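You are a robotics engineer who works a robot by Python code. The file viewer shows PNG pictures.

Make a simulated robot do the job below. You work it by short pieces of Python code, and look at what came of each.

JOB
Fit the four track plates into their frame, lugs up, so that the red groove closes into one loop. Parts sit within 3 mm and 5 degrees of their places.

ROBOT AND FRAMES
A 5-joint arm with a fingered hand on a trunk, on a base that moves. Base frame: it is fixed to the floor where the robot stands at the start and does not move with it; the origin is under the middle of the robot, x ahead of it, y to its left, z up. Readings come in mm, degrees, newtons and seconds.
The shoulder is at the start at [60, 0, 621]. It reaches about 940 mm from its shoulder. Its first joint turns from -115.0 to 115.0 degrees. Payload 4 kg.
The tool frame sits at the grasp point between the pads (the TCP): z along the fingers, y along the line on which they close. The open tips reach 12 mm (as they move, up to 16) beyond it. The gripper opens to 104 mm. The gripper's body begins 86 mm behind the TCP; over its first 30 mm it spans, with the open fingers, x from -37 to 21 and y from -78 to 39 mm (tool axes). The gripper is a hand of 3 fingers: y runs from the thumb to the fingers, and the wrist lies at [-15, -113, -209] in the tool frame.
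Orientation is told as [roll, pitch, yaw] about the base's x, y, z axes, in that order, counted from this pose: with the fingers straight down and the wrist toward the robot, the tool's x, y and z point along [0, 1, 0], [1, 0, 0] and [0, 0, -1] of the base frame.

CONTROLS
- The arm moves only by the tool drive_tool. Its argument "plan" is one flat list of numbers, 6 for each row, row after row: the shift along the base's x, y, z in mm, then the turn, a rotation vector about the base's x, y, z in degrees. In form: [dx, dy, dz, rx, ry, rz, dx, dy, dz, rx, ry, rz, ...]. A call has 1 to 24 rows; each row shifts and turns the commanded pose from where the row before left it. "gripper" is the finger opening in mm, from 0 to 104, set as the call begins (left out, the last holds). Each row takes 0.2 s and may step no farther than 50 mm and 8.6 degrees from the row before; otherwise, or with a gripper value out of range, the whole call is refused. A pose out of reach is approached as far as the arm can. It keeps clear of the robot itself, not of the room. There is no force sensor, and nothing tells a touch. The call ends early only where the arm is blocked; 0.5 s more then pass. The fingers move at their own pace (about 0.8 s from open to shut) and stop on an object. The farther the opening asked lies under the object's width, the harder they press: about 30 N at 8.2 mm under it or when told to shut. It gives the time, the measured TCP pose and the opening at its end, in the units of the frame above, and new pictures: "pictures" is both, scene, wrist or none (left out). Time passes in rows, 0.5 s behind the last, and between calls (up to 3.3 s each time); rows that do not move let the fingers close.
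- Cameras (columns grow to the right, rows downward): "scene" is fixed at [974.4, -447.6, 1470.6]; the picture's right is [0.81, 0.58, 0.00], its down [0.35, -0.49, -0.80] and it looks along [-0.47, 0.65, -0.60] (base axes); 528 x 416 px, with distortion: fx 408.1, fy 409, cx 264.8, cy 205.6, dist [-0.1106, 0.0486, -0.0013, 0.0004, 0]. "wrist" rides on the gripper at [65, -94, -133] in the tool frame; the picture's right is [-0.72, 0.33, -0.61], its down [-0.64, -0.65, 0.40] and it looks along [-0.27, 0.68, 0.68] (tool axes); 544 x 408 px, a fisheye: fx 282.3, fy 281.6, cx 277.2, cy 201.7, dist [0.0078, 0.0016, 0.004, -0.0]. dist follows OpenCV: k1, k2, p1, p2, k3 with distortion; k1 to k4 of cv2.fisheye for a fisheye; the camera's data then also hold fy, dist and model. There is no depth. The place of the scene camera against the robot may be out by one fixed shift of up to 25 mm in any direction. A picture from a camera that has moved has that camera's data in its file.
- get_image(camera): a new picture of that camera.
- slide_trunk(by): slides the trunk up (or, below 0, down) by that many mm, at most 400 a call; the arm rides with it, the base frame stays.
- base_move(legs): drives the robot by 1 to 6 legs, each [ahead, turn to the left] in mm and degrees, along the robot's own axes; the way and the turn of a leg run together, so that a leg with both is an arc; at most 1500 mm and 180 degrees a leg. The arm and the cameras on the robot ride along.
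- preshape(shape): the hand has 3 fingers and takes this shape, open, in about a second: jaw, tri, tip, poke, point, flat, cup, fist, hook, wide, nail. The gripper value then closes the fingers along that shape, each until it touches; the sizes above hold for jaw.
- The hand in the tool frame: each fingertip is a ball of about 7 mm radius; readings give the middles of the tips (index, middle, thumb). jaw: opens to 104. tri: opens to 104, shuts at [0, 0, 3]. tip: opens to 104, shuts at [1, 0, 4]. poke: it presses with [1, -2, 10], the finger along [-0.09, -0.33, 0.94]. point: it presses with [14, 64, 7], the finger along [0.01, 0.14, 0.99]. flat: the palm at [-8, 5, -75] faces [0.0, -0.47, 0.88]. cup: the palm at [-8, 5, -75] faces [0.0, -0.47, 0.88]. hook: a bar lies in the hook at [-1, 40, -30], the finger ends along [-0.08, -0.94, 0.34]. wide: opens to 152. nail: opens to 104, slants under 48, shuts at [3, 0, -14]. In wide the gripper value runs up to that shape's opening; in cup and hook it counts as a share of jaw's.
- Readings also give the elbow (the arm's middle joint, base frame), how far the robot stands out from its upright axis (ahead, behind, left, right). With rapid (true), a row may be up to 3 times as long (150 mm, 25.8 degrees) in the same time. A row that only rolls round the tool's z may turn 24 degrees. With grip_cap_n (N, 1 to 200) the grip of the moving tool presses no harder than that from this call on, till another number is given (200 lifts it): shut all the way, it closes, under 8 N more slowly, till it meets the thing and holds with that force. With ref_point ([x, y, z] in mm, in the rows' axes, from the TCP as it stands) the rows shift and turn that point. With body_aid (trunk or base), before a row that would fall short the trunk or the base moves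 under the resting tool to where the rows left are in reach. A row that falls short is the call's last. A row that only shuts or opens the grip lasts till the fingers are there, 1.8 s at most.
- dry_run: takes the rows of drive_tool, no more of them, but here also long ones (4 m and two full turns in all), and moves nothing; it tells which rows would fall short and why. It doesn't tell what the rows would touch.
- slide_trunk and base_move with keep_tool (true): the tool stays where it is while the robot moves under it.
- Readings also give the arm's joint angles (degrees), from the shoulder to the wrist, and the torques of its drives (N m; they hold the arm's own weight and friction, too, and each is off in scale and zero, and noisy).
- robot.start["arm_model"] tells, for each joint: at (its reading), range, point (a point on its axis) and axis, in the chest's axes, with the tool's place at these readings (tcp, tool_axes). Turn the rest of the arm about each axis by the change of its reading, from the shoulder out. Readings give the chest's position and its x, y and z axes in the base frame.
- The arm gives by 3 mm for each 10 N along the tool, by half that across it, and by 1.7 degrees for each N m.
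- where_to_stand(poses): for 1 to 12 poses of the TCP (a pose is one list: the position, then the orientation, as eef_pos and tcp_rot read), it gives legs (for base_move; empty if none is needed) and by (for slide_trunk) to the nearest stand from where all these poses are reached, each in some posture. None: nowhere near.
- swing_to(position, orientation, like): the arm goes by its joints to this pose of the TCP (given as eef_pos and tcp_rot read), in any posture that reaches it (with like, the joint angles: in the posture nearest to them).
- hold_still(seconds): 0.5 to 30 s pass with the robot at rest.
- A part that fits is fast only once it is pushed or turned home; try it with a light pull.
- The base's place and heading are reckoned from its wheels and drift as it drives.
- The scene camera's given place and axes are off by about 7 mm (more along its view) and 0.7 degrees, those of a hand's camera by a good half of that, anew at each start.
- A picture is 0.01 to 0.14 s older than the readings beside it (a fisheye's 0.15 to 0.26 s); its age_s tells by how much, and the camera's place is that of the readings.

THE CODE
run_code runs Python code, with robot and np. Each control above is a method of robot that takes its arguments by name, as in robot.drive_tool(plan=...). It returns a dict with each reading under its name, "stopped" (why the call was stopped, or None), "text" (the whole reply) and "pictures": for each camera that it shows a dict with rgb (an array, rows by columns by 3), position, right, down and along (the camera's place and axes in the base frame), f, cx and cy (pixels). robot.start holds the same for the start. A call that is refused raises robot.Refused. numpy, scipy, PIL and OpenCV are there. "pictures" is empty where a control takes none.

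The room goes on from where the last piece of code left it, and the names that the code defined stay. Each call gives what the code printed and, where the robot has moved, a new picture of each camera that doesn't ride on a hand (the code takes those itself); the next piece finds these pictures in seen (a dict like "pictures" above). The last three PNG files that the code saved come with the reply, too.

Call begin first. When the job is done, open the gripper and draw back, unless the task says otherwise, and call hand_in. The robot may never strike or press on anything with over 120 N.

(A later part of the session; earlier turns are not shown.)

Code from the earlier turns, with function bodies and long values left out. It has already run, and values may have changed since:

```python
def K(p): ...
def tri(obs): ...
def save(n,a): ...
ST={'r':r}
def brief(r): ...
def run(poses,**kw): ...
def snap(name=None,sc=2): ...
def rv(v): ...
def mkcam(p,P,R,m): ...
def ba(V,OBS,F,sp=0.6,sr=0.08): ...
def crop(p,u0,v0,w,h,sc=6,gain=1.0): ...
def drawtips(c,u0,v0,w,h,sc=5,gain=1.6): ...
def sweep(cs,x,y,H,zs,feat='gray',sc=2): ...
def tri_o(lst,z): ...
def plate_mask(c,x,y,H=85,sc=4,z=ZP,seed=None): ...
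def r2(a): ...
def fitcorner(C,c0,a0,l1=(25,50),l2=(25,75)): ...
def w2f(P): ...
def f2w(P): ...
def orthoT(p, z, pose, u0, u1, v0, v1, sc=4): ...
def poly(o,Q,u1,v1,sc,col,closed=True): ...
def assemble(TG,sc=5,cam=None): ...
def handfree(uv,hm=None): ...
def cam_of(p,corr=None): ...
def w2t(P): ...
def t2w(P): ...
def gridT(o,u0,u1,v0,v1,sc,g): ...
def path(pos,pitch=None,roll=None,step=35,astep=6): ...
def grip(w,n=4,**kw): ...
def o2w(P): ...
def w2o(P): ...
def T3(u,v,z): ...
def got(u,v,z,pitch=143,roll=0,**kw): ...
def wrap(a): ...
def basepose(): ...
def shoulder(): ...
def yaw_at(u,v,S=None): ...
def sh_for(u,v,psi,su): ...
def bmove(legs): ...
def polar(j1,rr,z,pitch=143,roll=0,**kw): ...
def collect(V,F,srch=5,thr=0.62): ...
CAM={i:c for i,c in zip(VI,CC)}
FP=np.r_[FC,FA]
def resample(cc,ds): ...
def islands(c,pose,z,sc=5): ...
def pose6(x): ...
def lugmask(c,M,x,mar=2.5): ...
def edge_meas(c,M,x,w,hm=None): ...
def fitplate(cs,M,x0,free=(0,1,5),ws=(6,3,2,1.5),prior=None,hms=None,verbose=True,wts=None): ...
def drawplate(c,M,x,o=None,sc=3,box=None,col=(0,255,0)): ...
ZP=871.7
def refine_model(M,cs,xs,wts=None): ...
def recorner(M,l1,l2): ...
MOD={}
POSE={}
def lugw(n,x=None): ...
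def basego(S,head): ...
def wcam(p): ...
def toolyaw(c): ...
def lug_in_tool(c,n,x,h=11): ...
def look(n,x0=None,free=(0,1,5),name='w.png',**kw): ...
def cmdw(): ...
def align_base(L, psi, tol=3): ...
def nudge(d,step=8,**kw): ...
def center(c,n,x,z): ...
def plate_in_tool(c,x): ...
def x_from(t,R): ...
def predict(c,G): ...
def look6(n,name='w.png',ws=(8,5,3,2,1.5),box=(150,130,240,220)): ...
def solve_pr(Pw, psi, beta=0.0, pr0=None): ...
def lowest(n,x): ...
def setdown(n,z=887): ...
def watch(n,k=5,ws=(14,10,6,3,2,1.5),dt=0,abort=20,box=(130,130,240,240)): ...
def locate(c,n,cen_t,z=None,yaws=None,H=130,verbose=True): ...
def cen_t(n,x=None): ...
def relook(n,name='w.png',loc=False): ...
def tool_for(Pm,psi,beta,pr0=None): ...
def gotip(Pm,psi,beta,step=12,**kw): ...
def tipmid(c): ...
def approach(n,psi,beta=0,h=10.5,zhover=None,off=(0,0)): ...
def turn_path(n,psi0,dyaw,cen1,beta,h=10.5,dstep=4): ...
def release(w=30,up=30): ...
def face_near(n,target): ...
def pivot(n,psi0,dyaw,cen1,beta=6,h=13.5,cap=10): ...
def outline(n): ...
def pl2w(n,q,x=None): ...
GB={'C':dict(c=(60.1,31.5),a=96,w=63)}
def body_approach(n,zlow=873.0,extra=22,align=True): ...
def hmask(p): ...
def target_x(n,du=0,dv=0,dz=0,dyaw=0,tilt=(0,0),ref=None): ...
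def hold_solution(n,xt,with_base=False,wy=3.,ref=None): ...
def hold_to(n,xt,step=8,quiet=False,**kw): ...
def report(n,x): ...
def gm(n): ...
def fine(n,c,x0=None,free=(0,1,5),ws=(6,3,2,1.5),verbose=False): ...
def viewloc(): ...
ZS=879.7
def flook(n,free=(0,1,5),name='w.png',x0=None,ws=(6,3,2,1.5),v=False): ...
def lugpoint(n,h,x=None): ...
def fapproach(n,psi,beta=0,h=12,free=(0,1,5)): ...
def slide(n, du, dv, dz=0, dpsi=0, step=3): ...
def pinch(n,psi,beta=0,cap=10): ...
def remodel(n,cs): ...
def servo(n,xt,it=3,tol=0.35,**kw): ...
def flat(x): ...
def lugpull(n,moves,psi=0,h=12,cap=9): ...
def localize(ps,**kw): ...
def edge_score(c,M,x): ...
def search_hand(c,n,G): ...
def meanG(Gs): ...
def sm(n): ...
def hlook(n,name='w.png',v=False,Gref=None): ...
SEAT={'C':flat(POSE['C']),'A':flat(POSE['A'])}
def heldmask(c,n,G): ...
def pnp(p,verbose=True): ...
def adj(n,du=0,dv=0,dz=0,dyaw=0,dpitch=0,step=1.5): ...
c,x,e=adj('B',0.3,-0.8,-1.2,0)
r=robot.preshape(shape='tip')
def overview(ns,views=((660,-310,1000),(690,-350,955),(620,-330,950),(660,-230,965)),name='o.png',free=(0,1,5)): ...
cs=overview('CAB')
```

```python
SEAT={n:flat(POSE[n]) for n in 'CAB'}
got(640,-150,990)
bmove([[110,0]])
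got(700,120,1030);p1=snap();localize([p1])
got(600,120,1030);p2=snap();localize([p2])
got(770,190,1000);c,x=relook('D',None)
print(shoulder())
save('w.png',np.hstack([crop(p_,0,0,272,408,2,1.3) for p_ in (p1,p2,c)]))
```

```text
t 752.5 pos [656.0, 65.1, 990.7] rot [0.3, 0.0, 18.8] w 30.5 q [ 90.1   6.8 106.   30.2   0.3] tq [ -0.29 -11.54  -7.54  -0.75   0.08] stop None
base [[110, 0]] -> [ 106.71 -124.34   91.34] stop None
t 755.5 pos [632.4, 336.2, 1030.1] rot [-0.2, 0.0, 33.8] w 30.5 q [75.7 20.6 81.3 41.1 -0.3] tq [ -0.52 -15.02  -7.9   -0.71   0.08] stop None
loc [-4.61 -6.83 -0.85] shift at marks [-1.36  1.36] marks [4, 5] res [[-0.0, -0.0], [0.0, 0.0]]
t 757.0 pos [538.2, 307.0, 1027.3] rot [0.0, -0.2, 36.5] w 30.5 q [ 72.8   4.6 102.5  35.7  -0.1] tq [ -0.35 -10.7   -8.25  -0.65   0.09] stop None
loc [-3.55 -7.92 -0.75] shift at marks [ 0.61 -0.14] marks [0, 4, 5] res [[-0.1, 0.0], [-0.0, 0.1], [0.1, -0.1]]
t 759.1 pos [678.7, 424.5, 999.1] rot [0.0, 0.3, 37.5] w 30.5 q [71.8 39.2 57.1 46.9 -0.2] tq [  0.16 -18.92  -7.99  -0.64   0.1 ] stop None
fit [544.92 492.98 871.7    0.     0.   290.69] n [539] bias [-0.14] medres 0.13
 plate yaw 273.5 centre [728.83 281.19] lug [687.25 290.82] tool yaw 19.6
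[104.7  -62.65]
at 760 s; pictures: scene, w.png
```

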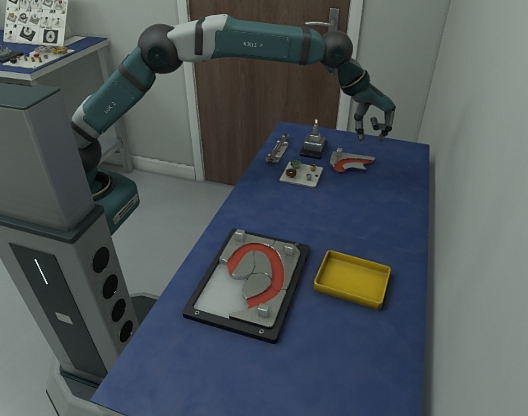

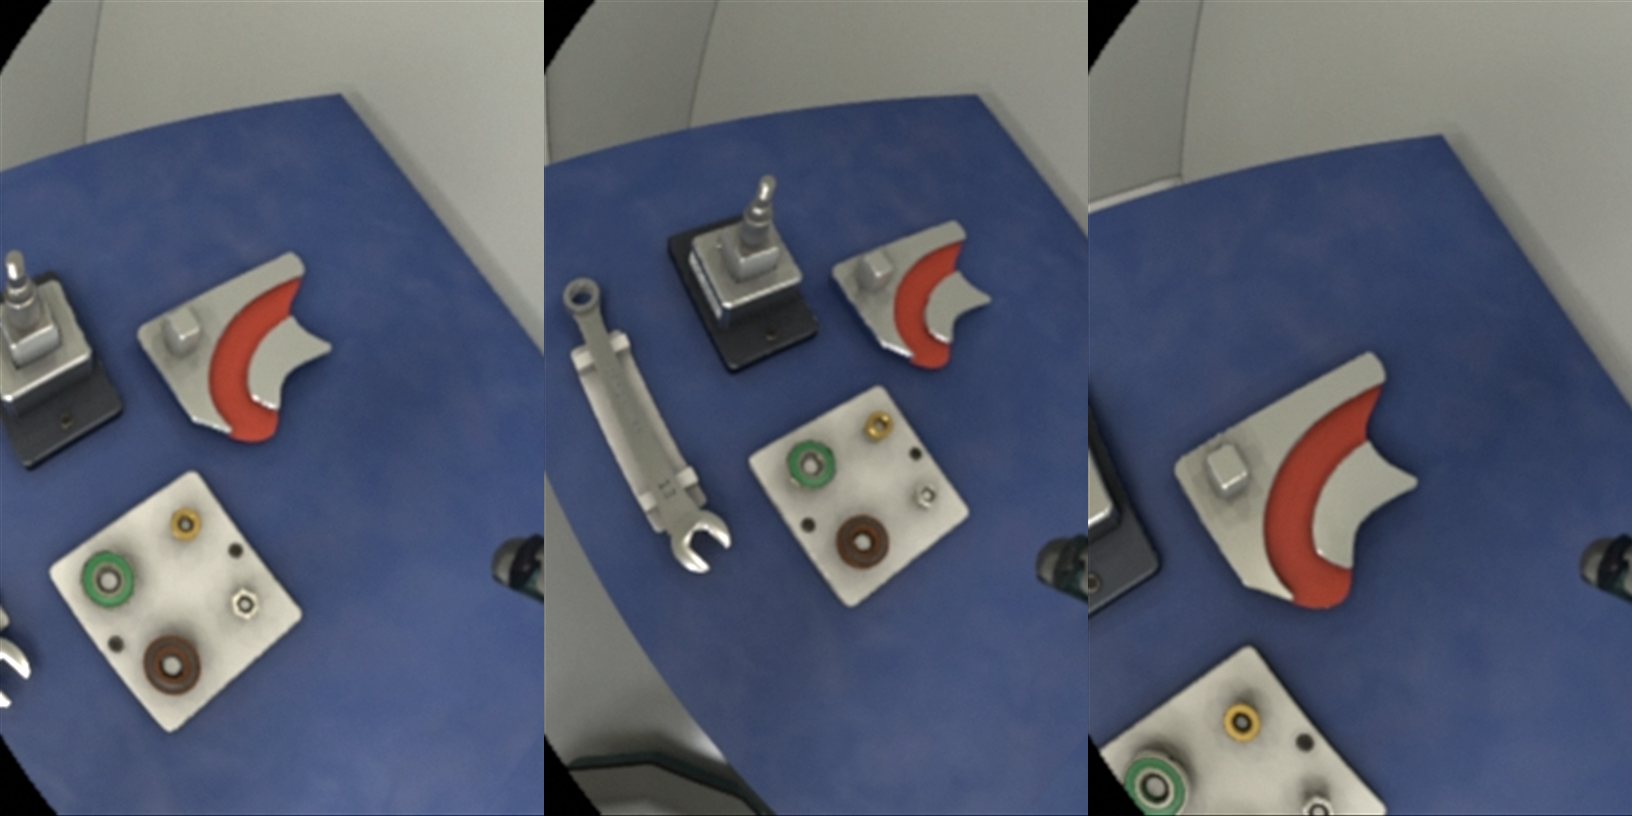

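```python
X,res=tri([(wcam(p1),(14/2,256/2)),(wcam(p2),((767-544)/2,181/2)),(CAM[7],(28.5,174))]);TW=np.r_[w2t(X),X[2]];print('tower tip',TW,res)
cs=[c,wcam(p1)]
got(810,240,960,quiet=True);cs.append(wcam(snap()))
remodel('D',cs)
def clearance(P,R):
    pts={'cam':[68,-102,-136],'thumbbase':[21,-78,-86],'thumbbase2':[21,-78,-116],'thumbmid':[12,-45,-45],'wrist':[-15,-113,-209],'cambrk':[40,-100,-160]}
    out={}
    for k,v in pts.items():
        W=P+R@np.array(v,float);t=w2t(W);dz=max(0,W[2]-TW[2]);out[k]=(np.r_[t,W[2]].round().tolist(),round(float(np.sqrt(((t-TW[:2])**2).sum()+dz**2))))
    return out
psi=face_near('D',0);l=lugpoint('D',13);print(psi,yaw_at(*w2t(l)))
for beta in (0,5):
    P,pr,R,q,ok=tool_for(l,psi,beta);print(pr,q,ok,clearance(P,rv([0,0,ST['corr'][2]])@R))
```

```text
tower tip [609.56 324.75 954.23] [array([-0.7,  0.1]), array([0.1, 0.1]), array([ 0.5, -0.3])]
model change rms 0.25
model change rms 0.02
(array([-0.  ,  0.32]), np.float64(-0.1504231786101954), np.float64(0.10156942379470205))
fit [545.24 493.09 871.7    0.     0.   290.55] n [539] bias [0.05] medres 0.06
fit [545.   493.05 871.7    0.     0.   290.63] n [514] bias [0.11] medres 0.09
fit [544.9  493.05 871.7    0.     0.   290.58] n [539] bias [-0.12] medres 0.09
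3.425701197112062 29.98228992407527
(np.float64(138.3420172615895), np.float64(32.056617467618814)) [62.81 33.44 88.12 16.78 32.06] True {'cam': ([585.0, 299.0, 1039.0], 92), 'thumbbase': ([610.0, 274.0, 976.0], 55), 'thumbbase2': ([611.0, 264.0, 1004.0], 79), 'thumbmid': ([643.0, 282.0, 934.0], 54), 'wrist': ([580.0, 195.0, 1078.0], 182), 'cambrk': ([589.0, 265.0, 1052.0], 116)}
(np.float64(143.89992427072156), np.float64(31.926578810580075)) [62.81 35.68 82.12 26.11 31.93] True {'cam': ([598.0, 307.0, 1047.0], 95), 'thumbbase': ([618.0, 279.0, 983.0], 55), 'thumbbase2': ([621.0, 269.0, 1011.0], 80), 'thumbmid': ([647.0, 285.0, 938.0], 55), 'wrist': ([597.0, 205.0, 1091.0], 182), 'cambrk': ([603.0, 273.0, 1060.0], 118)}
at 761 s; pictures: scene
```

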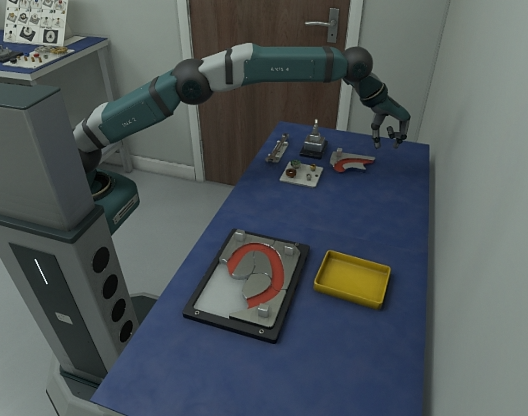

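```python
got(740,170,1000,quiet=True)
bmove([[-90,0]])
got(680,120,1010,quiet=True);p=snap();localize([p])
c,x=relook('D',None)
psi=face_near('D',0);l=lugpoint('D',13);print(psi,yaw_at(*w2t(l)))
gotip(np.r_[t2w([700,260]),965],psi,5,step=20)
grip(30,2)
c,x=approach('D',psi,5,h=13.5,zhover=60)
```

```text
base [[-90, 0]] -> [ 106.99 -208.9    91.25] stop None
loc [-2.69 -9.32 -0.76] shift at marks [ 0.91 -1.46] marks [4, 5] res [[-0.0, -0.0], [0.0, 0.0]]
fit [544.9  493.77 871.7    0.     0.   290.6 ] n [512] bias [0.17] medres 0.13
 plate yaw 273.4 centre [728.99 281.85] lug [687.43 291.55] tool yaw 23.9
3.4387915695295987 36.077307061829146
t 768.6 pos [588.9, 470.6, 968.4] rot [21.3, 5.1, 21.2] w 30.5 q [59.3 38.3 65.1 39.2 36.6] tq [ -0.36 -19.21  -8.16  -0.74   0.06] stop None
fit [545.32 493.46 871.7    0.     0.   290.41] n [214] bias [0.54] medres 0.16
 plate yaw 273.3 centre [729.21 281.22] lug [687.69 291.06] tool yaw 3.5
fit [545.21 494.05 871.7    0.     0.   290.37] n [177] bias [0.05] medres 0.15
 TCP(table) [686.7  289.78 888.93] tool yaw 3.50 plate yaw 273.21 lug in tool [-0.81  1.71  6.31]
 tips-lug (table) [-1.39 -0.55 14.22]
at 773 s; pictures: scene, w.png
```

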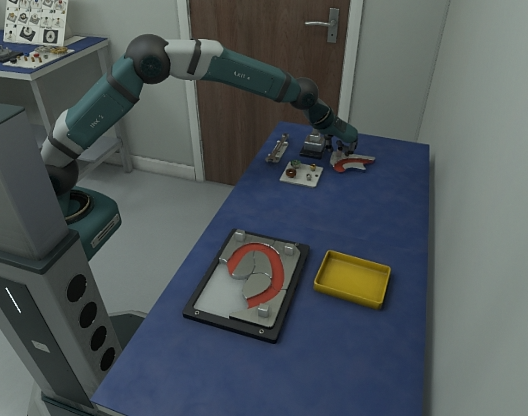

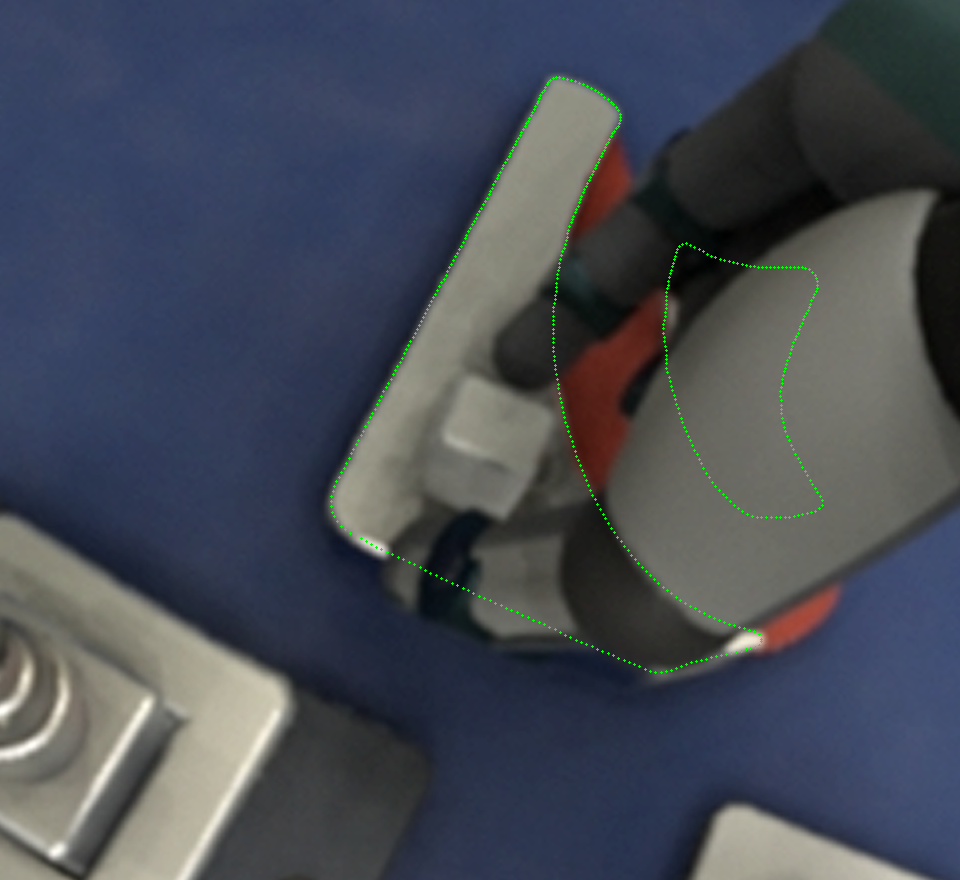

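```python
grip(21,2);r=grip(0,5,grip_cap_n=10);print(r['grip_width'],r['fingertips'])
assert r['grip_width']<19
def seg(n,psi0,dyaw,cen1,beta=5,h=13.5):
    ps,pr=turn_path(n,psi0,dyaw,cen1,beta,h);r=run(ps);ST['pr']=pr;brief(r)
    y=POSE[n][5]+dyaw;POSE[n]=np.r_[t2w(cen1)-r2(y)@MOD[n]['cen'],ZP,0,0,y]
    return psi0+dyaw
ps_=seg('D',psi,10,(778,220))
p=snap();save('w0.png',crop(p,0,0,544,408,2))
ps_=seg('D',ps_,20,(750,70))
p=snap();save('w.png',crop(p,0,0,544,408,2))
```

```text
7.9 [[1.2, 12.2, 4.2], [-8.5, -3.4, -55.7], [-1.2, -10.8, 2.8]]
t 778.6 pos [633.0, 446.0, 889.1] rot [10.4, 5.0, 31.3] w 7.5 q [62.6 47.5 59.9 39.3 19.2] tq [  0.53 -20.9   -7.62  -0.65  -0.02] stop None
t 783.4 pos [658.8, 282.5, 889.3] rot [-10.1, 4.7, 51.3] w 7.6 q [ 72.4  31.5  86.6  28.3 -18.3] tq [  0.6  -17.12  -7.74  -0.55   0.01] stop None
at 784 s; pictures: scene, w0.png, w.png
```

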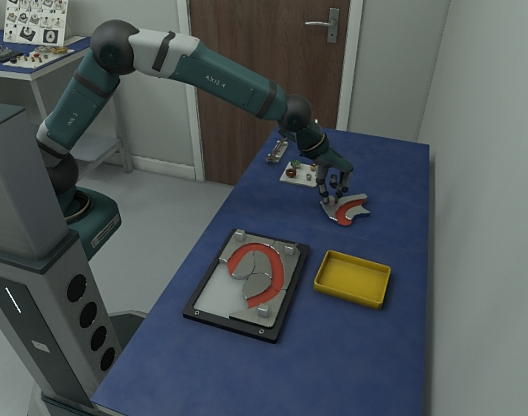

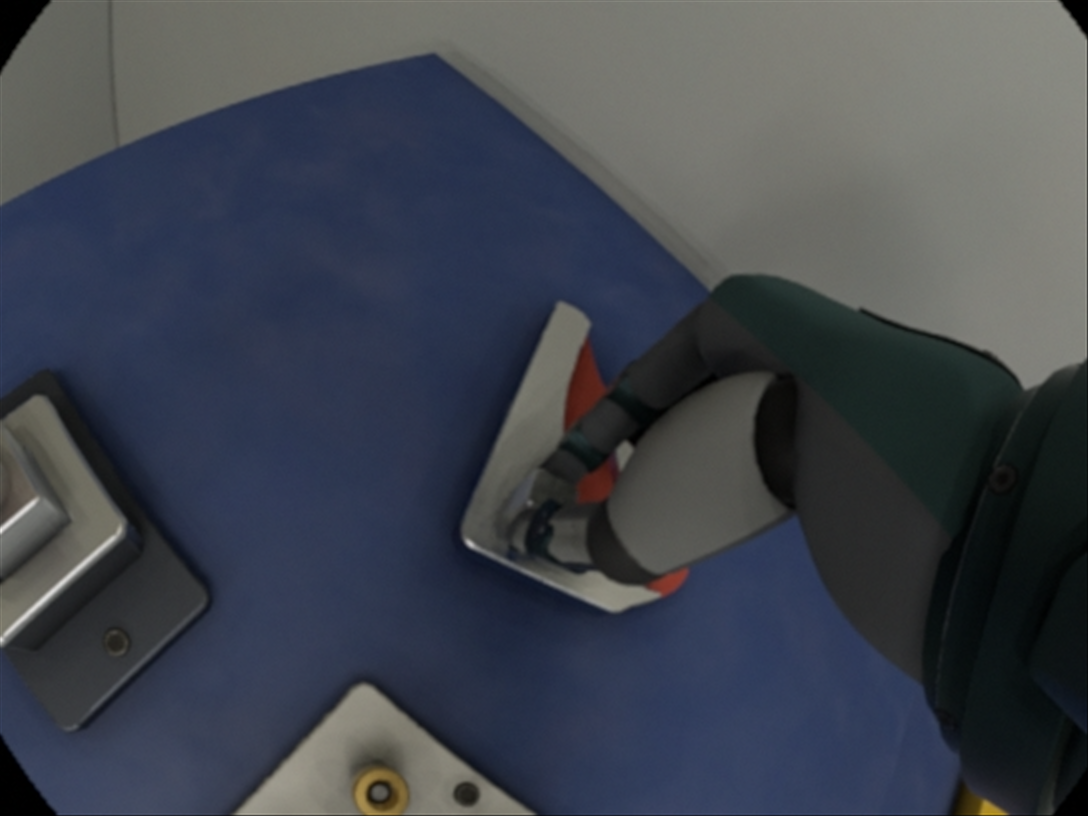

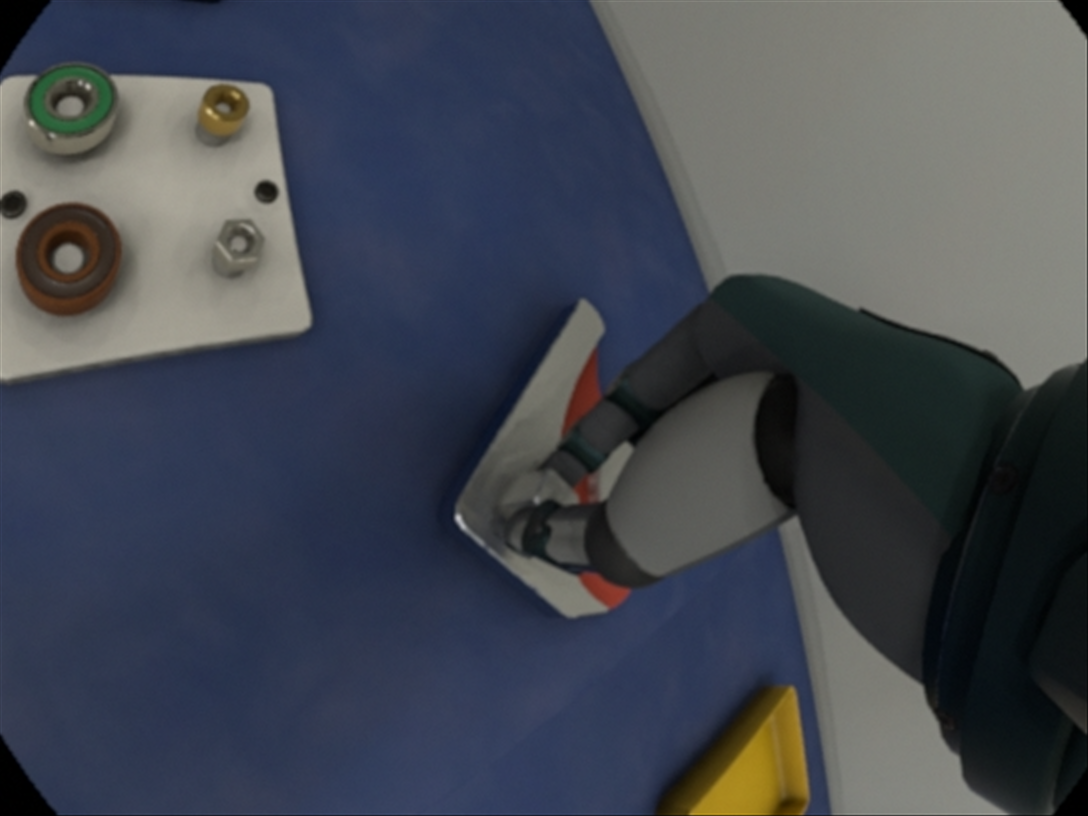

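```python
ps_=seg('D',ps_,24,(650,25))
release();nudge([0,0,30],quiet=True);ST['pr']=(143,0)
got(660,-70,975)
c,x=relook('D',None)
bmove([[165,0]])
got(650,-30,975,quiet=True);c,x=relook('D',None,loc=True)
psi=face_near('D',-45);print(psi,yaw_at(*w2t(lugw('D'))))
c,x=pivot('D',psi+1,9-psi,(630,20),beta=5,h=13.5)
```

```text
t 787.1 pos [588.2, 198.2, 888.5] rot [-33.5, 5.1, 75.6] w 7.2 q [ 72.8  11.7 121.2   2.9 -52.1] tq [ -0.32 -12.01  -6.82  -0.68   0.03] stop None
t 794.0 pos [650.0, 144.7, 975.9] rot [0.1, -0.2, 24.6] w 28.5 q [ 84.4  11.5 102.5  28.8   0.2] tq [  0.48 -12.74  -7.45  -0.75   0.02] stop None
fit [565.05 167.45 871.7    0.     0.   341.86] n [532] bias [-0.09] medres 0.18
 plate yaw 324.7 centre [651.27  23.9 ] lug [617.7   -2.45] tool yaw 6.7
base [[165, 0]] -> [104.22 -52.89  91.22] stop None
loc [-3.65 -3.64 -0.76] shift at marks [-0.97  5.68] marks [4] res [[0.0, 0.0]]
fit [564.99 168.02 871.7    0.     0.   341.9 ] n [533] bias [-0.05] medres 0.15
 plate yaw 324.7 centre [651.35  24.51] lug [617.8   -1.86] tool yaw -5.6
-35.26514859248789 -3.196774212138944
fit [565.16 168.5  871.7    0.     0.   341.88] n [428] bias [-0.03] medres 0.17
 plate yaw 324.7 centre [651.67  24.9 ] lug [618.11  -1.46] tool yaw -34.2
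fit [565.72 168.59 871.7    0.     0.   341.92] n [411] bias [-0.02] medres 0.22
 TCP(table) [617.4   -3.23 891.35] tool yaw -34.27 plate yaw 324.76 lug in tool [-1.19  0.84  8.79]
 tips-lug (table) [-0.81 -0.55 16.6 ]
 t 806.3 yaw -34.9 rel -0.7 tilt(about y,x) [-0.2 -0.6] lug [-1.   1.4  8.6] w 15.7 tips [ 0.3 13.1  2.8] [ -8.   -2.9 -58.4] [  0.1 -12.4   2.9] low 859.7
t 809.0 pos [604.2, 173.5, 891.4] rot [-9.5, 4.9, 27.5] w 14.7 q [ 95.6  13.8 113.   19.9 -17.5] tq [ -0.6  -10.89  -5.85  -0.31  -0.05] stop None
 t 810.0 yaw -7.7 rel -17.3 tilt(about y,x) [-0.7 -1. ] lug [1.8 2.1 9. ] w 13.5 tips [-0.5 12.4  3.7] [ -7.5  -2.6 -58.5] [  1.  -13.4   2.8] low 858.1
fit [585.85 138.51 871.7    0.     0.   369.77] n [471] bias [0.18] medres 0.23
 plate yaw 352.6 centre [641.06  15.56] lug [623.72 -23.44] tool yaw 9.7
at 813 s; pictures: scene, w.png
```

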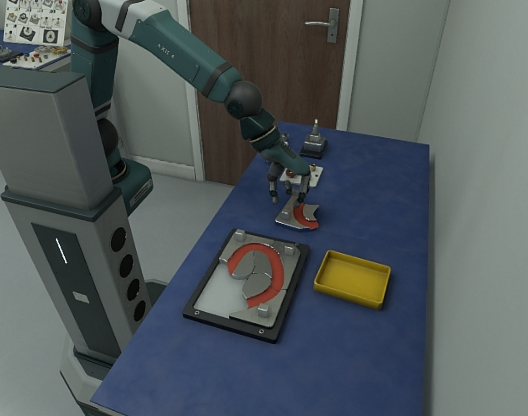

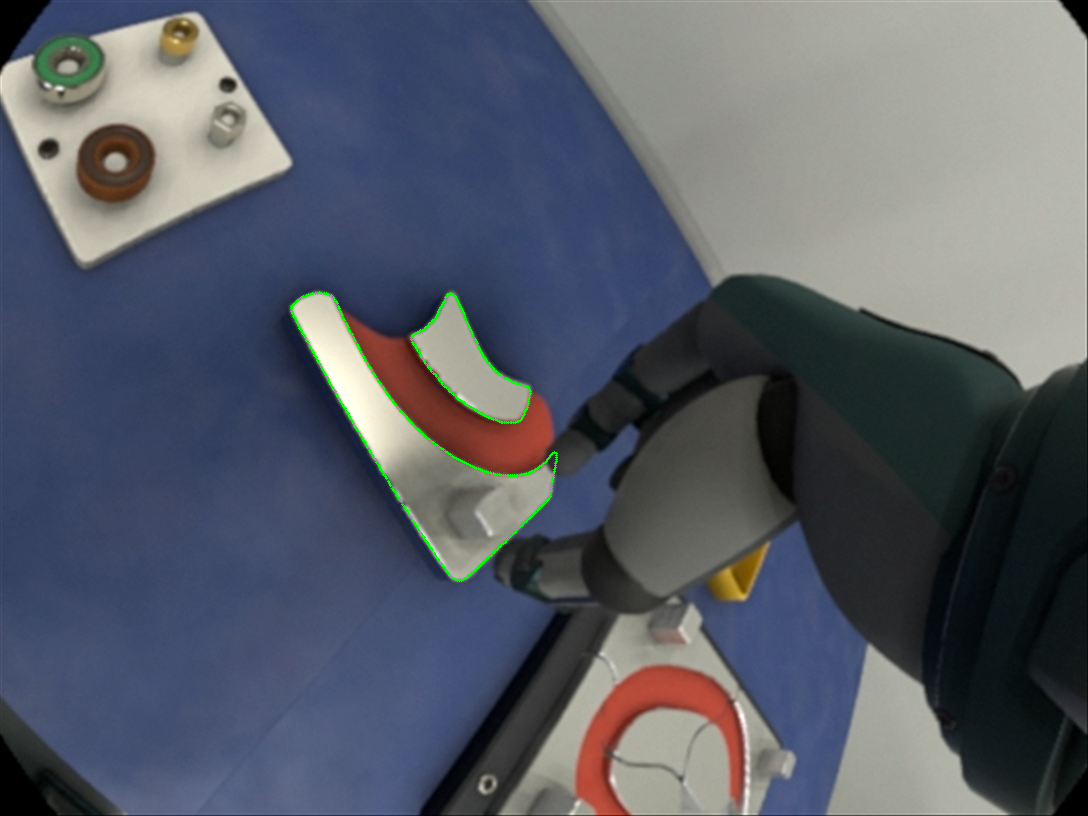

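```python
GB['D']=dict(c=(37,54.8),a=13,w=78)
ST['pr']=(143,0);got(640,10,960,quiet=True)
r=robot.preshape(shape='tri');ST['r']=r
c,x=body_approach('D',zlow=873.2,extra=21)
```

```text
grip at [644.38   9.08] psi 5.612048189422126
drive -70.91278295398841 r 544.0716347014138
base [[-70.9, 0.0]] -> [ 105.3  -115.06   91.32] stop None
yaw now 5.190753115411753 want 5.612048189422126
loc [-2.89 -6.53 -0.71] shift at marks [ 0.45 -2.42] marks [4, 5] res [[0.1, 0.0], [-0.1, -0.0]]
fit [585.87 137.61 871.7    0.     0.   370.05] n [450] bias [0.14] medres 0.24
 plate yaw 352.9 centre [640.54  14.89] lug [623.39 -24.2 ] tool yaw 5.0
fit [586.15 137.53 871.7    0.     0.   370.25] n [395] bias [0.19] medres 0.21
 TCP(table) [642.99   6.98 912.31] tool yaw 5.52 plate yaw 353.08 lug in tool [-29.17 -22.28  29.71]
fit [586.17 137.74 871.7    0.     0.   370.22] n [390] bias [0.34] medres 0.25
 TCP(table) [643.43   7.94 884.87] tool yaw 5.90 plate yaw 353.06 lug in tool [-29.82 -22.95   2.39]
corr [  0.41   0.81 -11.67]
t 823.8 pos [613.7, 212.7, 874.1] rot [-0.3, 0.1, 23.8] w 97.7 q [ 85.8  17.2 113.1  12.8  -0.4] tq [  0.65 -12.68  -6.57  -0.75   0.01] stop None
fit [586.84 137.18 871.7    0.     0.   370.24] n [357] bias [0.5] medres 0.30
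 TCP(table) [644.22   8.9  873.64] tool yaw 5.93 plate yaw 353.08 lug in tool [-31.51 -23.48  -8.84]
[[9.1, 56.1, 3.5], [-9.2, 56.4, 5.3], [-0.5, -58.0, 2.1]]
at 824 s; pictures: scene, w.png
```

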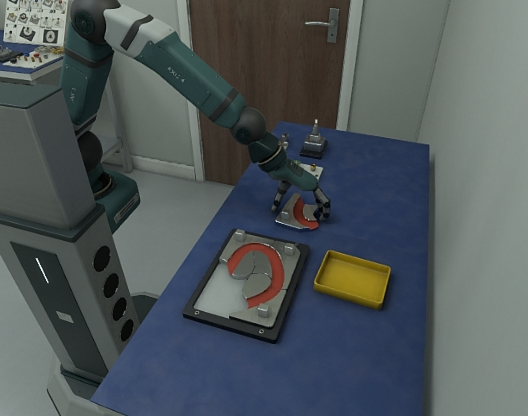

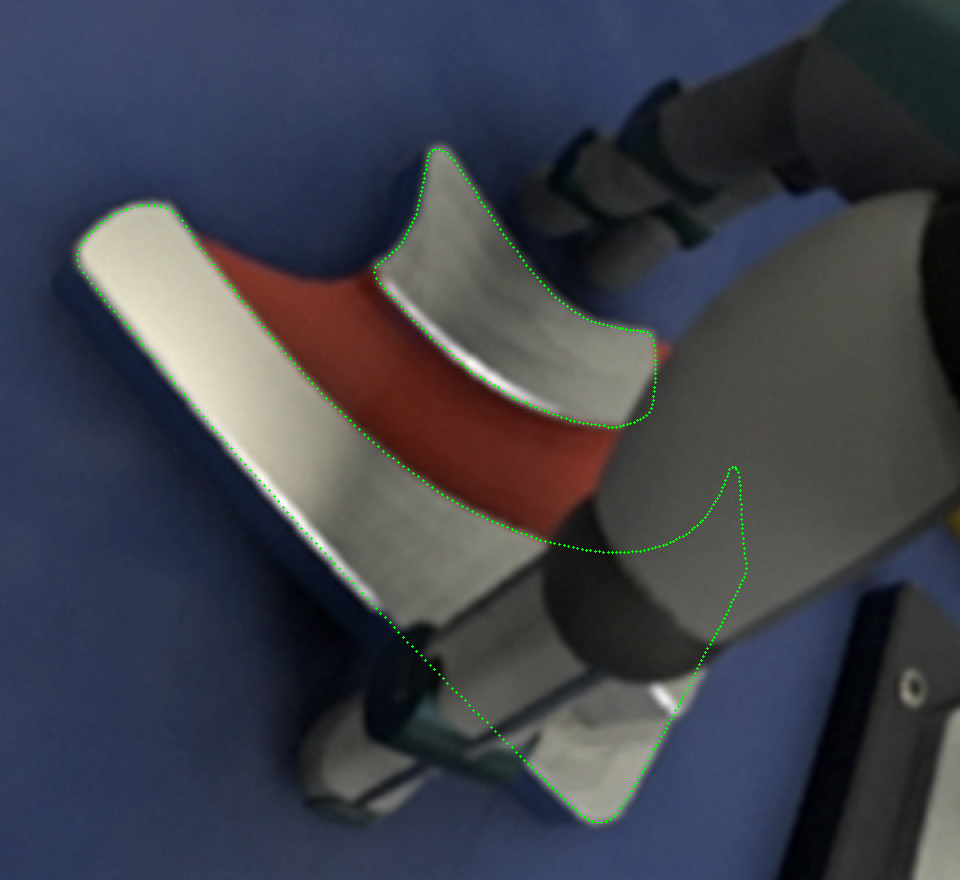

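```python
nudge([0,0,-0.8],quiet=True)
r=grip(86,2);r=grip(0,5,grip_cap_n=12);c,x=watch('D',2,box=(150,140,240,240))
for dz in (5,9):
    nudge([0,0,dz],step=3,quiet=True);c,x=watch('D',2,box=(150,140,240,240))
```

```text
t 828.7 yaw -6.8 rel -12.7 tilt(about y,x) [-0.  -0.4] lug [-31.6 -23.9 -10.2] w 70.5 tips [ 7.8 39.5  3.4] [-8.4 41.9  3.4] [  0.4 -43.4   3.4] low 859.4
 t 829.2 yaw -6.7 rel -12.7 tilt(about y,x) [-0.  -0.4] lug [-31.6 -23.8 -10.1] w 70.5 tips [ 7.8 39.5  3.4] [-8.4 41.9  3.4] [  0.4 -43.4   3.4] low 859.4
 t 830.5 yaw -6.7 rel -12.6 tilt(about y,x) [ 2.1 -0.5] lug [-32.5 -24.   -8.5] w 70.5 tips [ 7.8 39.5  3.4] [-8.4 41.9  3.4] [  0.3 -42.5   3.3] low 862.1
 t 831.0 yaw -6.7 rel -12.6 tilt(about y,x) [ 2.1 -0.5] lug [-32.4 -23.9  -8.5] w 70.5 tips [ 7.8 39.5  3.4] [-8.4 41.9  3.4] [  0.3 -42.5   3.3] low 861.8
 t 832.5 yaw -6.9 rel -12.8 tilt(about y,x) [ 2.6 -0.3] lug [-32.5 -23.9  -7.9] w 70.6 tips [ 9.4 41.   4.6] [-9.3 42.3  4.1] [ -0.7 -44.    3.5] low 870.3
 t 833.0 yaw -6.8 rel -12.8 tilt(about y,x) [ 2.7 -0.3] lug [-32.6 -23.9  -7.9] w 70.6 tips [ 9.4 41.   4.6] [-9.3 42.3  4.1] [ -0.7 -44.    3.5] low 870.2
at 833 s; pictures: scene, w.png
```

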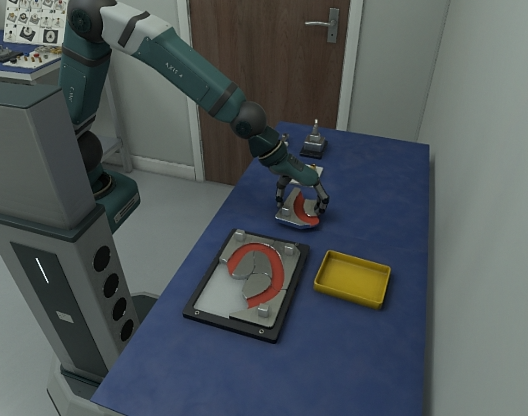

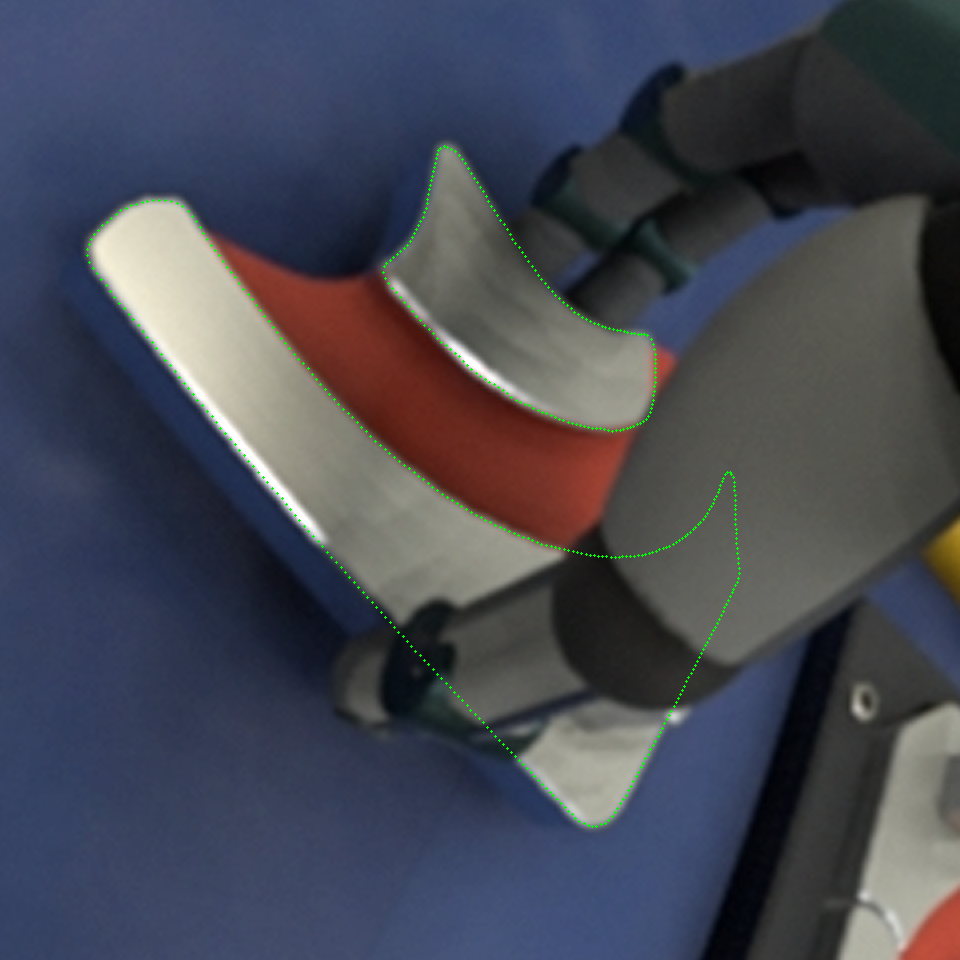

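```python
nudge([0,0,50],step=8,quiet=True)
c,x=watch('D',2,box=(150,140,240,240));ST['Gref']=ST['G']
XT=lambda du=0,dv=0,dz=0: target_x('D',du,dv,dz,0,(0,-2.5))
so=hold_solution('D',XT(0,0,10),True);print(so)
bmove([[so['d'],0]])
p=snap();localize([p])
hold_to('D',XT(0,0,55),step=12)
p=snap();localize([p])
nudge(np.r_[t2w([30,-150]),0],step=12,quiet=True);nudge([0,0,-30],quiet=True)
Gs=[]
for k in range(4):
    c,x=watch('D',1,ws=(5,3,2,1.5),box=(150,140,240,240));Gs.append(ST['G'])
ST['Gref']=ST['G']=meanG(Gs)
print(hold_solution('D',XT(0,0,10)),hold_solution('D',XT(0,0,10),True)['d'])
```

```text
t 835.3 yaw -7.1 rel -13.0 tilt(about y,x) [2.5 0. ] lug [-32.4 -24.3  -8.3] w 70.6 tips [ 9.4 41.   4.6] [-9.3 42.3  4.1] [ -0.7 -44.    3.5] low 919.6
 t 835.8 yaw -7.1 rel -13.0 tilt(about y,x) [2.4 0. ] lug [-32.4 -24.2  -8.3] w 70.6 tips [ 9.4 41.   4.6] [-9.3 42.3  4.1] [ -0.7 -44.    3.5] low 919.6
{'q': array([ 82.39,   3.64, 128.54,   8.41,  -5.09]), 'd': np.float64(-291.8318240042028), 'P': array([627.98, -70.33, 890.94]), 'pr': (np.float64(140.59468189284706), np.float64(-5.086457751282094)), 'err': array([-0., -0., -0.])}
base [[-291.8, 0.0]] -> [ 113.37 -398.89   91.27] stop None
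loc [ -2.38 -14.44  -0.71] shift at marks [ 0.5  -7.91] marks [0] res [[0.0, 0.0]]
pr [140.6  -5.5] orient err [-0.21 -0.1  -0.02]
loc [ -2.15 -14.14  -0.71] shift at marks [0.23 0.29] marks [2, 3] res [[0.2, -0.7], [-0.2, 0.7]]
 t 845.3 yaw -17.3 rel -12.6 tilt(about y,x) [ 0.6 -2.7] lug [-33.  -23.8  -7. ] w 70.8 tips [ 8.5 40.1  3.8] [-7.5 41.7  4. ] [  0.  -43.1   2.6] low 890.3
 t 845.8 yaw -17.3 rel -12.6 tilt(about y,x) [ 0.6 -2.6] lug [-33.  -23.8  -6.9] w 70.9 tips [ 8.9 39.9  4. ] [-7.7 42.6  4.6] [  0.  -43.1   2.6] low 890.3
 t 846.3 yaw -16.8 rel -12.1 tilt(about y,x) [ 1.9 -2.4] lug [-33.4 -23.6  -6.2] w 70.9 tips [ 8.9 39.9  4. ] [-7.7 42.6  4.6] [  0.  -43.1   2.6] low 889.4
 t 846.8 yaw -16.8 rel -12.1 tilt(about y,x) [ 1.7 -2.4] lug [-33.4 -23.6  -6.2] w 70.9 tips [ 8.9 39.9  4. ] [-7.7 42.6  4.6] [  0.  -43.1   2.6] low 889.4
{'q': array([ 82.62,   3.61, 128.84,   7.92,  -4.85]), 'd': np.float64(0.0), 'P': array([626.88, -62.68, 891.64]), 'pr': (np.float64(140.37597495122216), np.float64(-4.848636673206261)), 'err': array([2.09, 1.05, 0.19])} 27.113708872583278
at 847 s; pictures: scene, w.png
```

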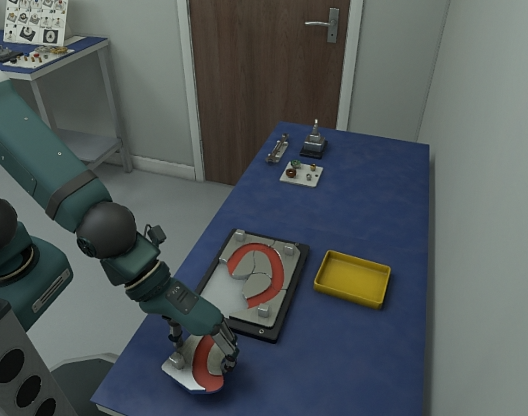

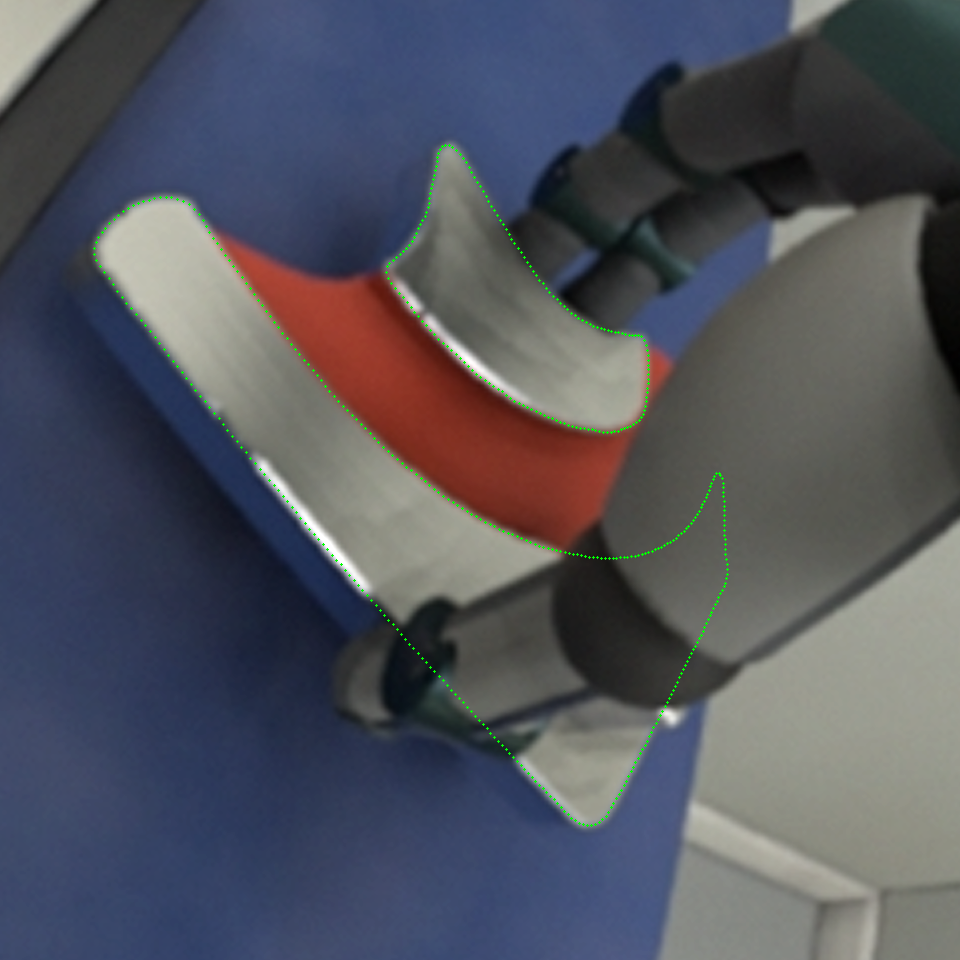

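```python
nudge([0,0,30])
so=hold_solution('D',XT(0,0,10),True);print(so)
so=hold_solution('D',XT(0,0,10),False);print(so)
p=snap('w.png')
print(ST['r']['grip_width'])
```

```text
t 848.1 pos [702.3, -196.2, 934.8] rot [-3.6, -2.4, 13.2] w 70.6 q [100.4   3.9 120.1  16.5  -5.7] tq [  0.39 -11.26  -8.46  -0.89   0.04] stop None
{'q': array([ 85.64,   3.12, 129.44,   7.72,  -8.51]), 'd': np.float64(27.040727498324113), 'P': array([626.86, -62.59, 891.35]), 'pr': (np.float64(140.28167699937444), np.float64(-8.508881436323367)), 'err': array([0., 0., 0.])}
{'q': array([ 82.63,   3.59, 128.87,   7.92,  -4.85]), 'd': np.float64(0.0), 'P': array([626.88, -62.68, 891.64]), 'pr': (np.float64(140.37445151071475), np.float64(-4.8534818817988965)), 'err': array([2.09, 1.04, 0.19])}
70.6
at 849 s; pictures: scene, w.png
```

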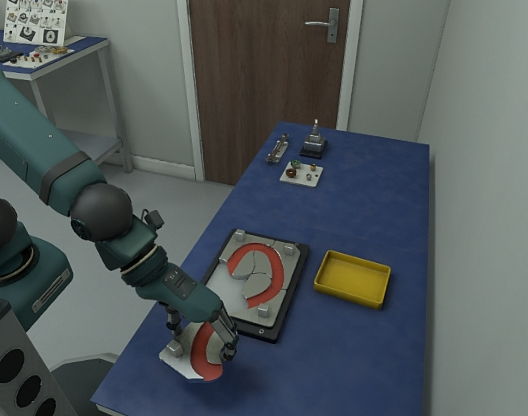

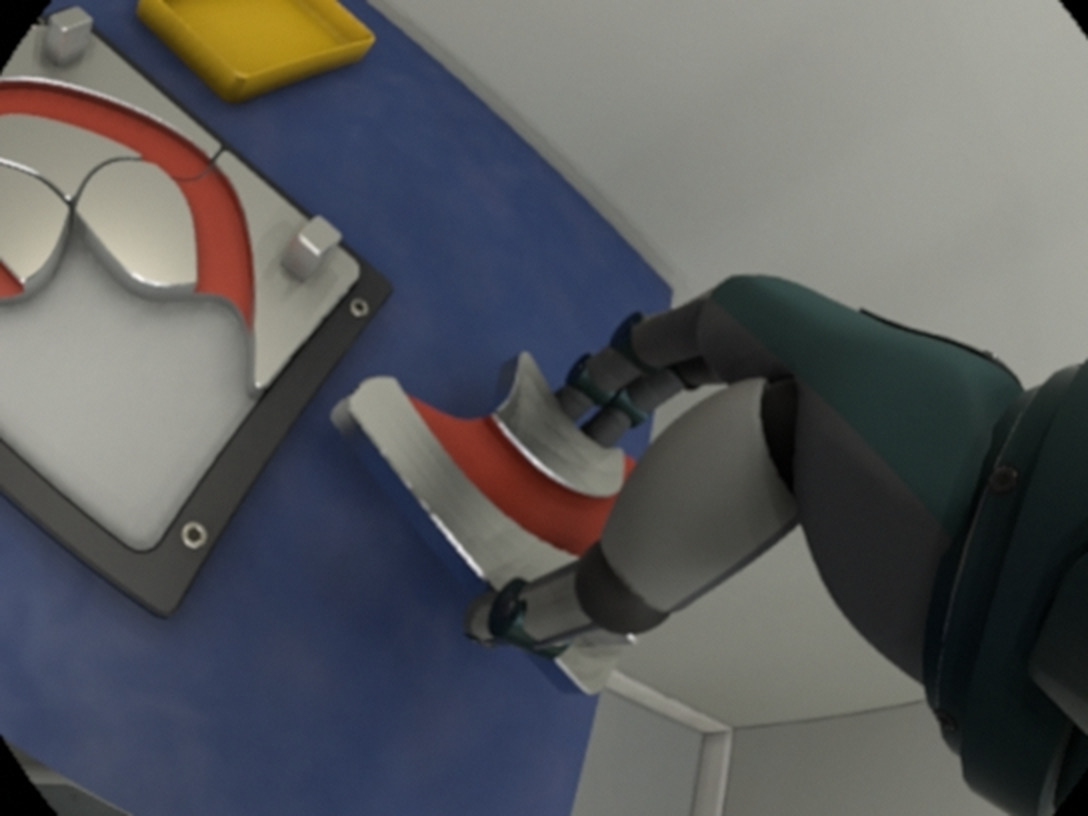

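```python
bmove([[30,0]])
ST['held']='D';ST['useseat']=True
hold_to('D',XT(0,0,45))
p=snap('w.png');localize([p])
print(ST['r']['grip_width'],ST['r']['eef_pos'])
```

```text
base [[30, 0]] -> [ 111.21 -378.66   91.23] stop None
pr [140.3  -8.7] orient err [-0.06 -0.02 -0.  ]
loc [ -1.74 -13.35  -0.72] shift at marks [0.4  0.63] marks [2, 3] res [[0.1, -0.4], [-0.1, 0.4]]
69.1 [627.3, -60.5, 927.9]
at 854 s; pictures: scene, w.png
```

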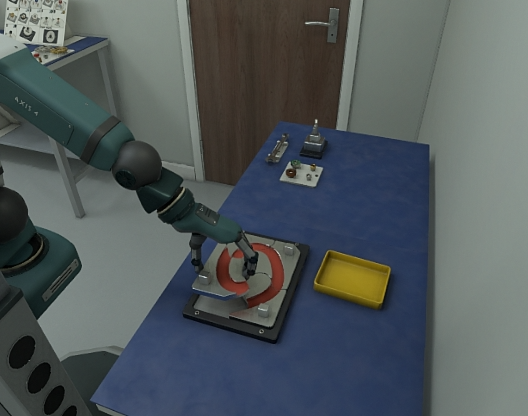

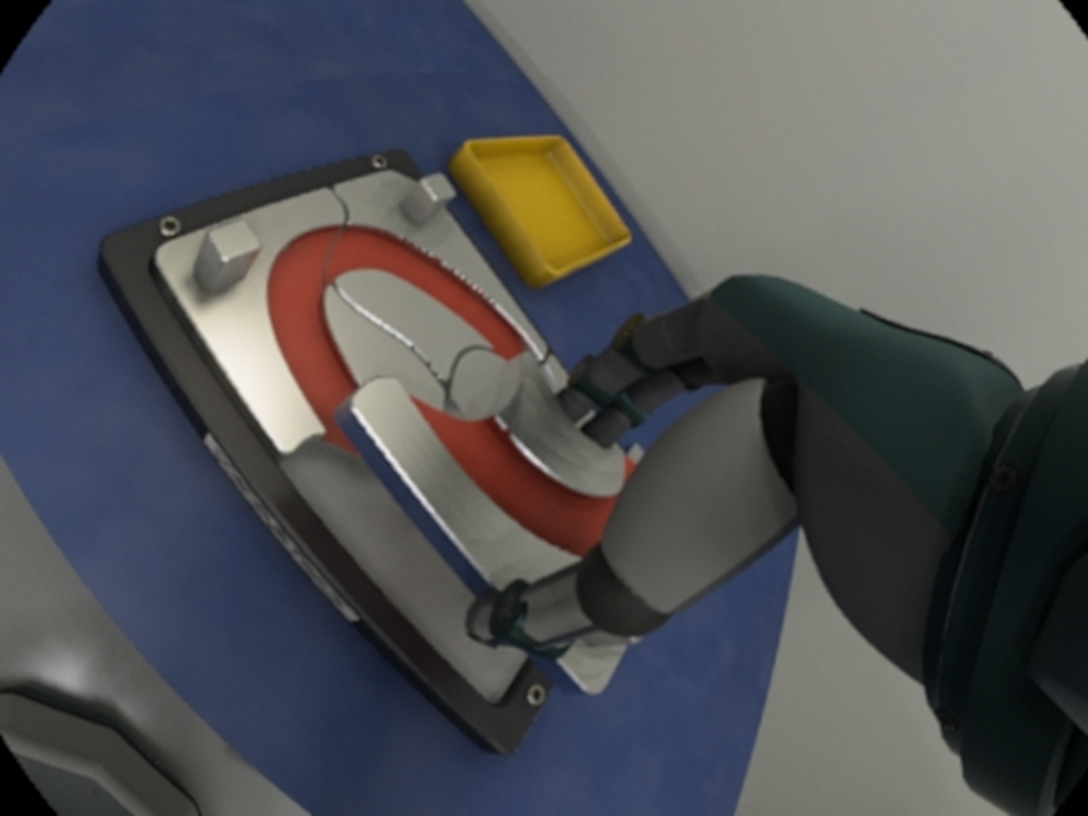

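```python
hold_to('D',XT(0,0,30))
c,x,e=hlook('D',v=True)
```

```text
pr [140.3  -8.9] orient err [-0.22 -0.09 -0.02]
 pnp [3] [284, 330, 14] [-0.2  -0.72 -0.56 -0.04  0.04  0.11  0.3 ] res [0.12 0.07]
  in-hand change [ 0.11 -0.01 -0.    0.06  0.11  0.9   0.34] n 221 med 0.13 tq [ 0.04 -9.98 -8.09 -0.99  0.07]
 D: du 1.83 dv 1.80 dz 30.10 dyaw -0.81 tilt(u,v) [-0.  -2.6]  bottom 896.5..900.4
at 855 s; pictures: scene, w.png
```

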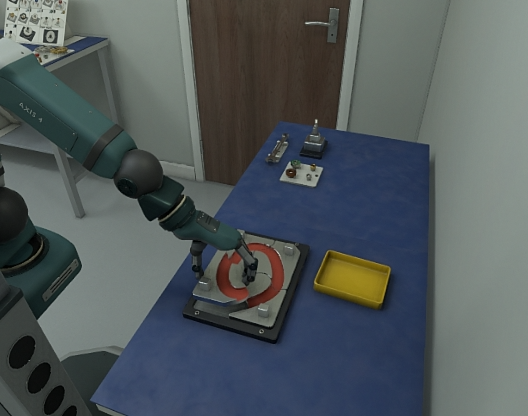

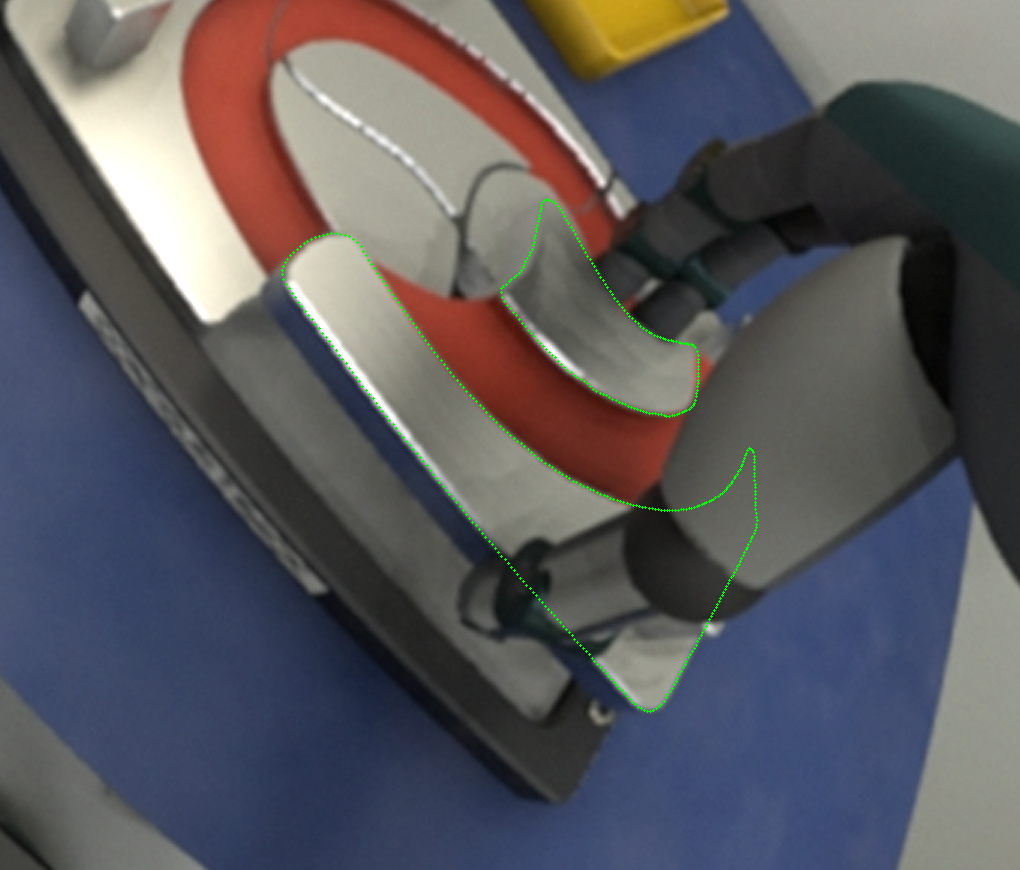

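```python
hold_to('D',XT(-1.4,-1.4,18),step=4)
c,x,e=hlook('D',v=True);print(e)
```

```text
pr [140.3 -10.1] orient err [-0.78 -0.32 -0.07]
 pnp [] [297, 329, 18] [ 0.1  -0.14 -0.43 -0.04  0.04  0.19  0.38] res []
  in-hand change [-0.21 -0.27  0.01  0.06  0.05 -0.29  0.33] n 219 med 0.15 tq [  0.09 -10.17  -8.01  -0.98   0.08]
 D: du -0.59 dv -0.82 dz 18.63 dyaw 1.29 tilt(u,v) [-0.8 -2.4]  bottom 884.1..889.0
[-0.59 -0.82 18.63  1.29]
at 857 s; pictures: scene, w.png
```

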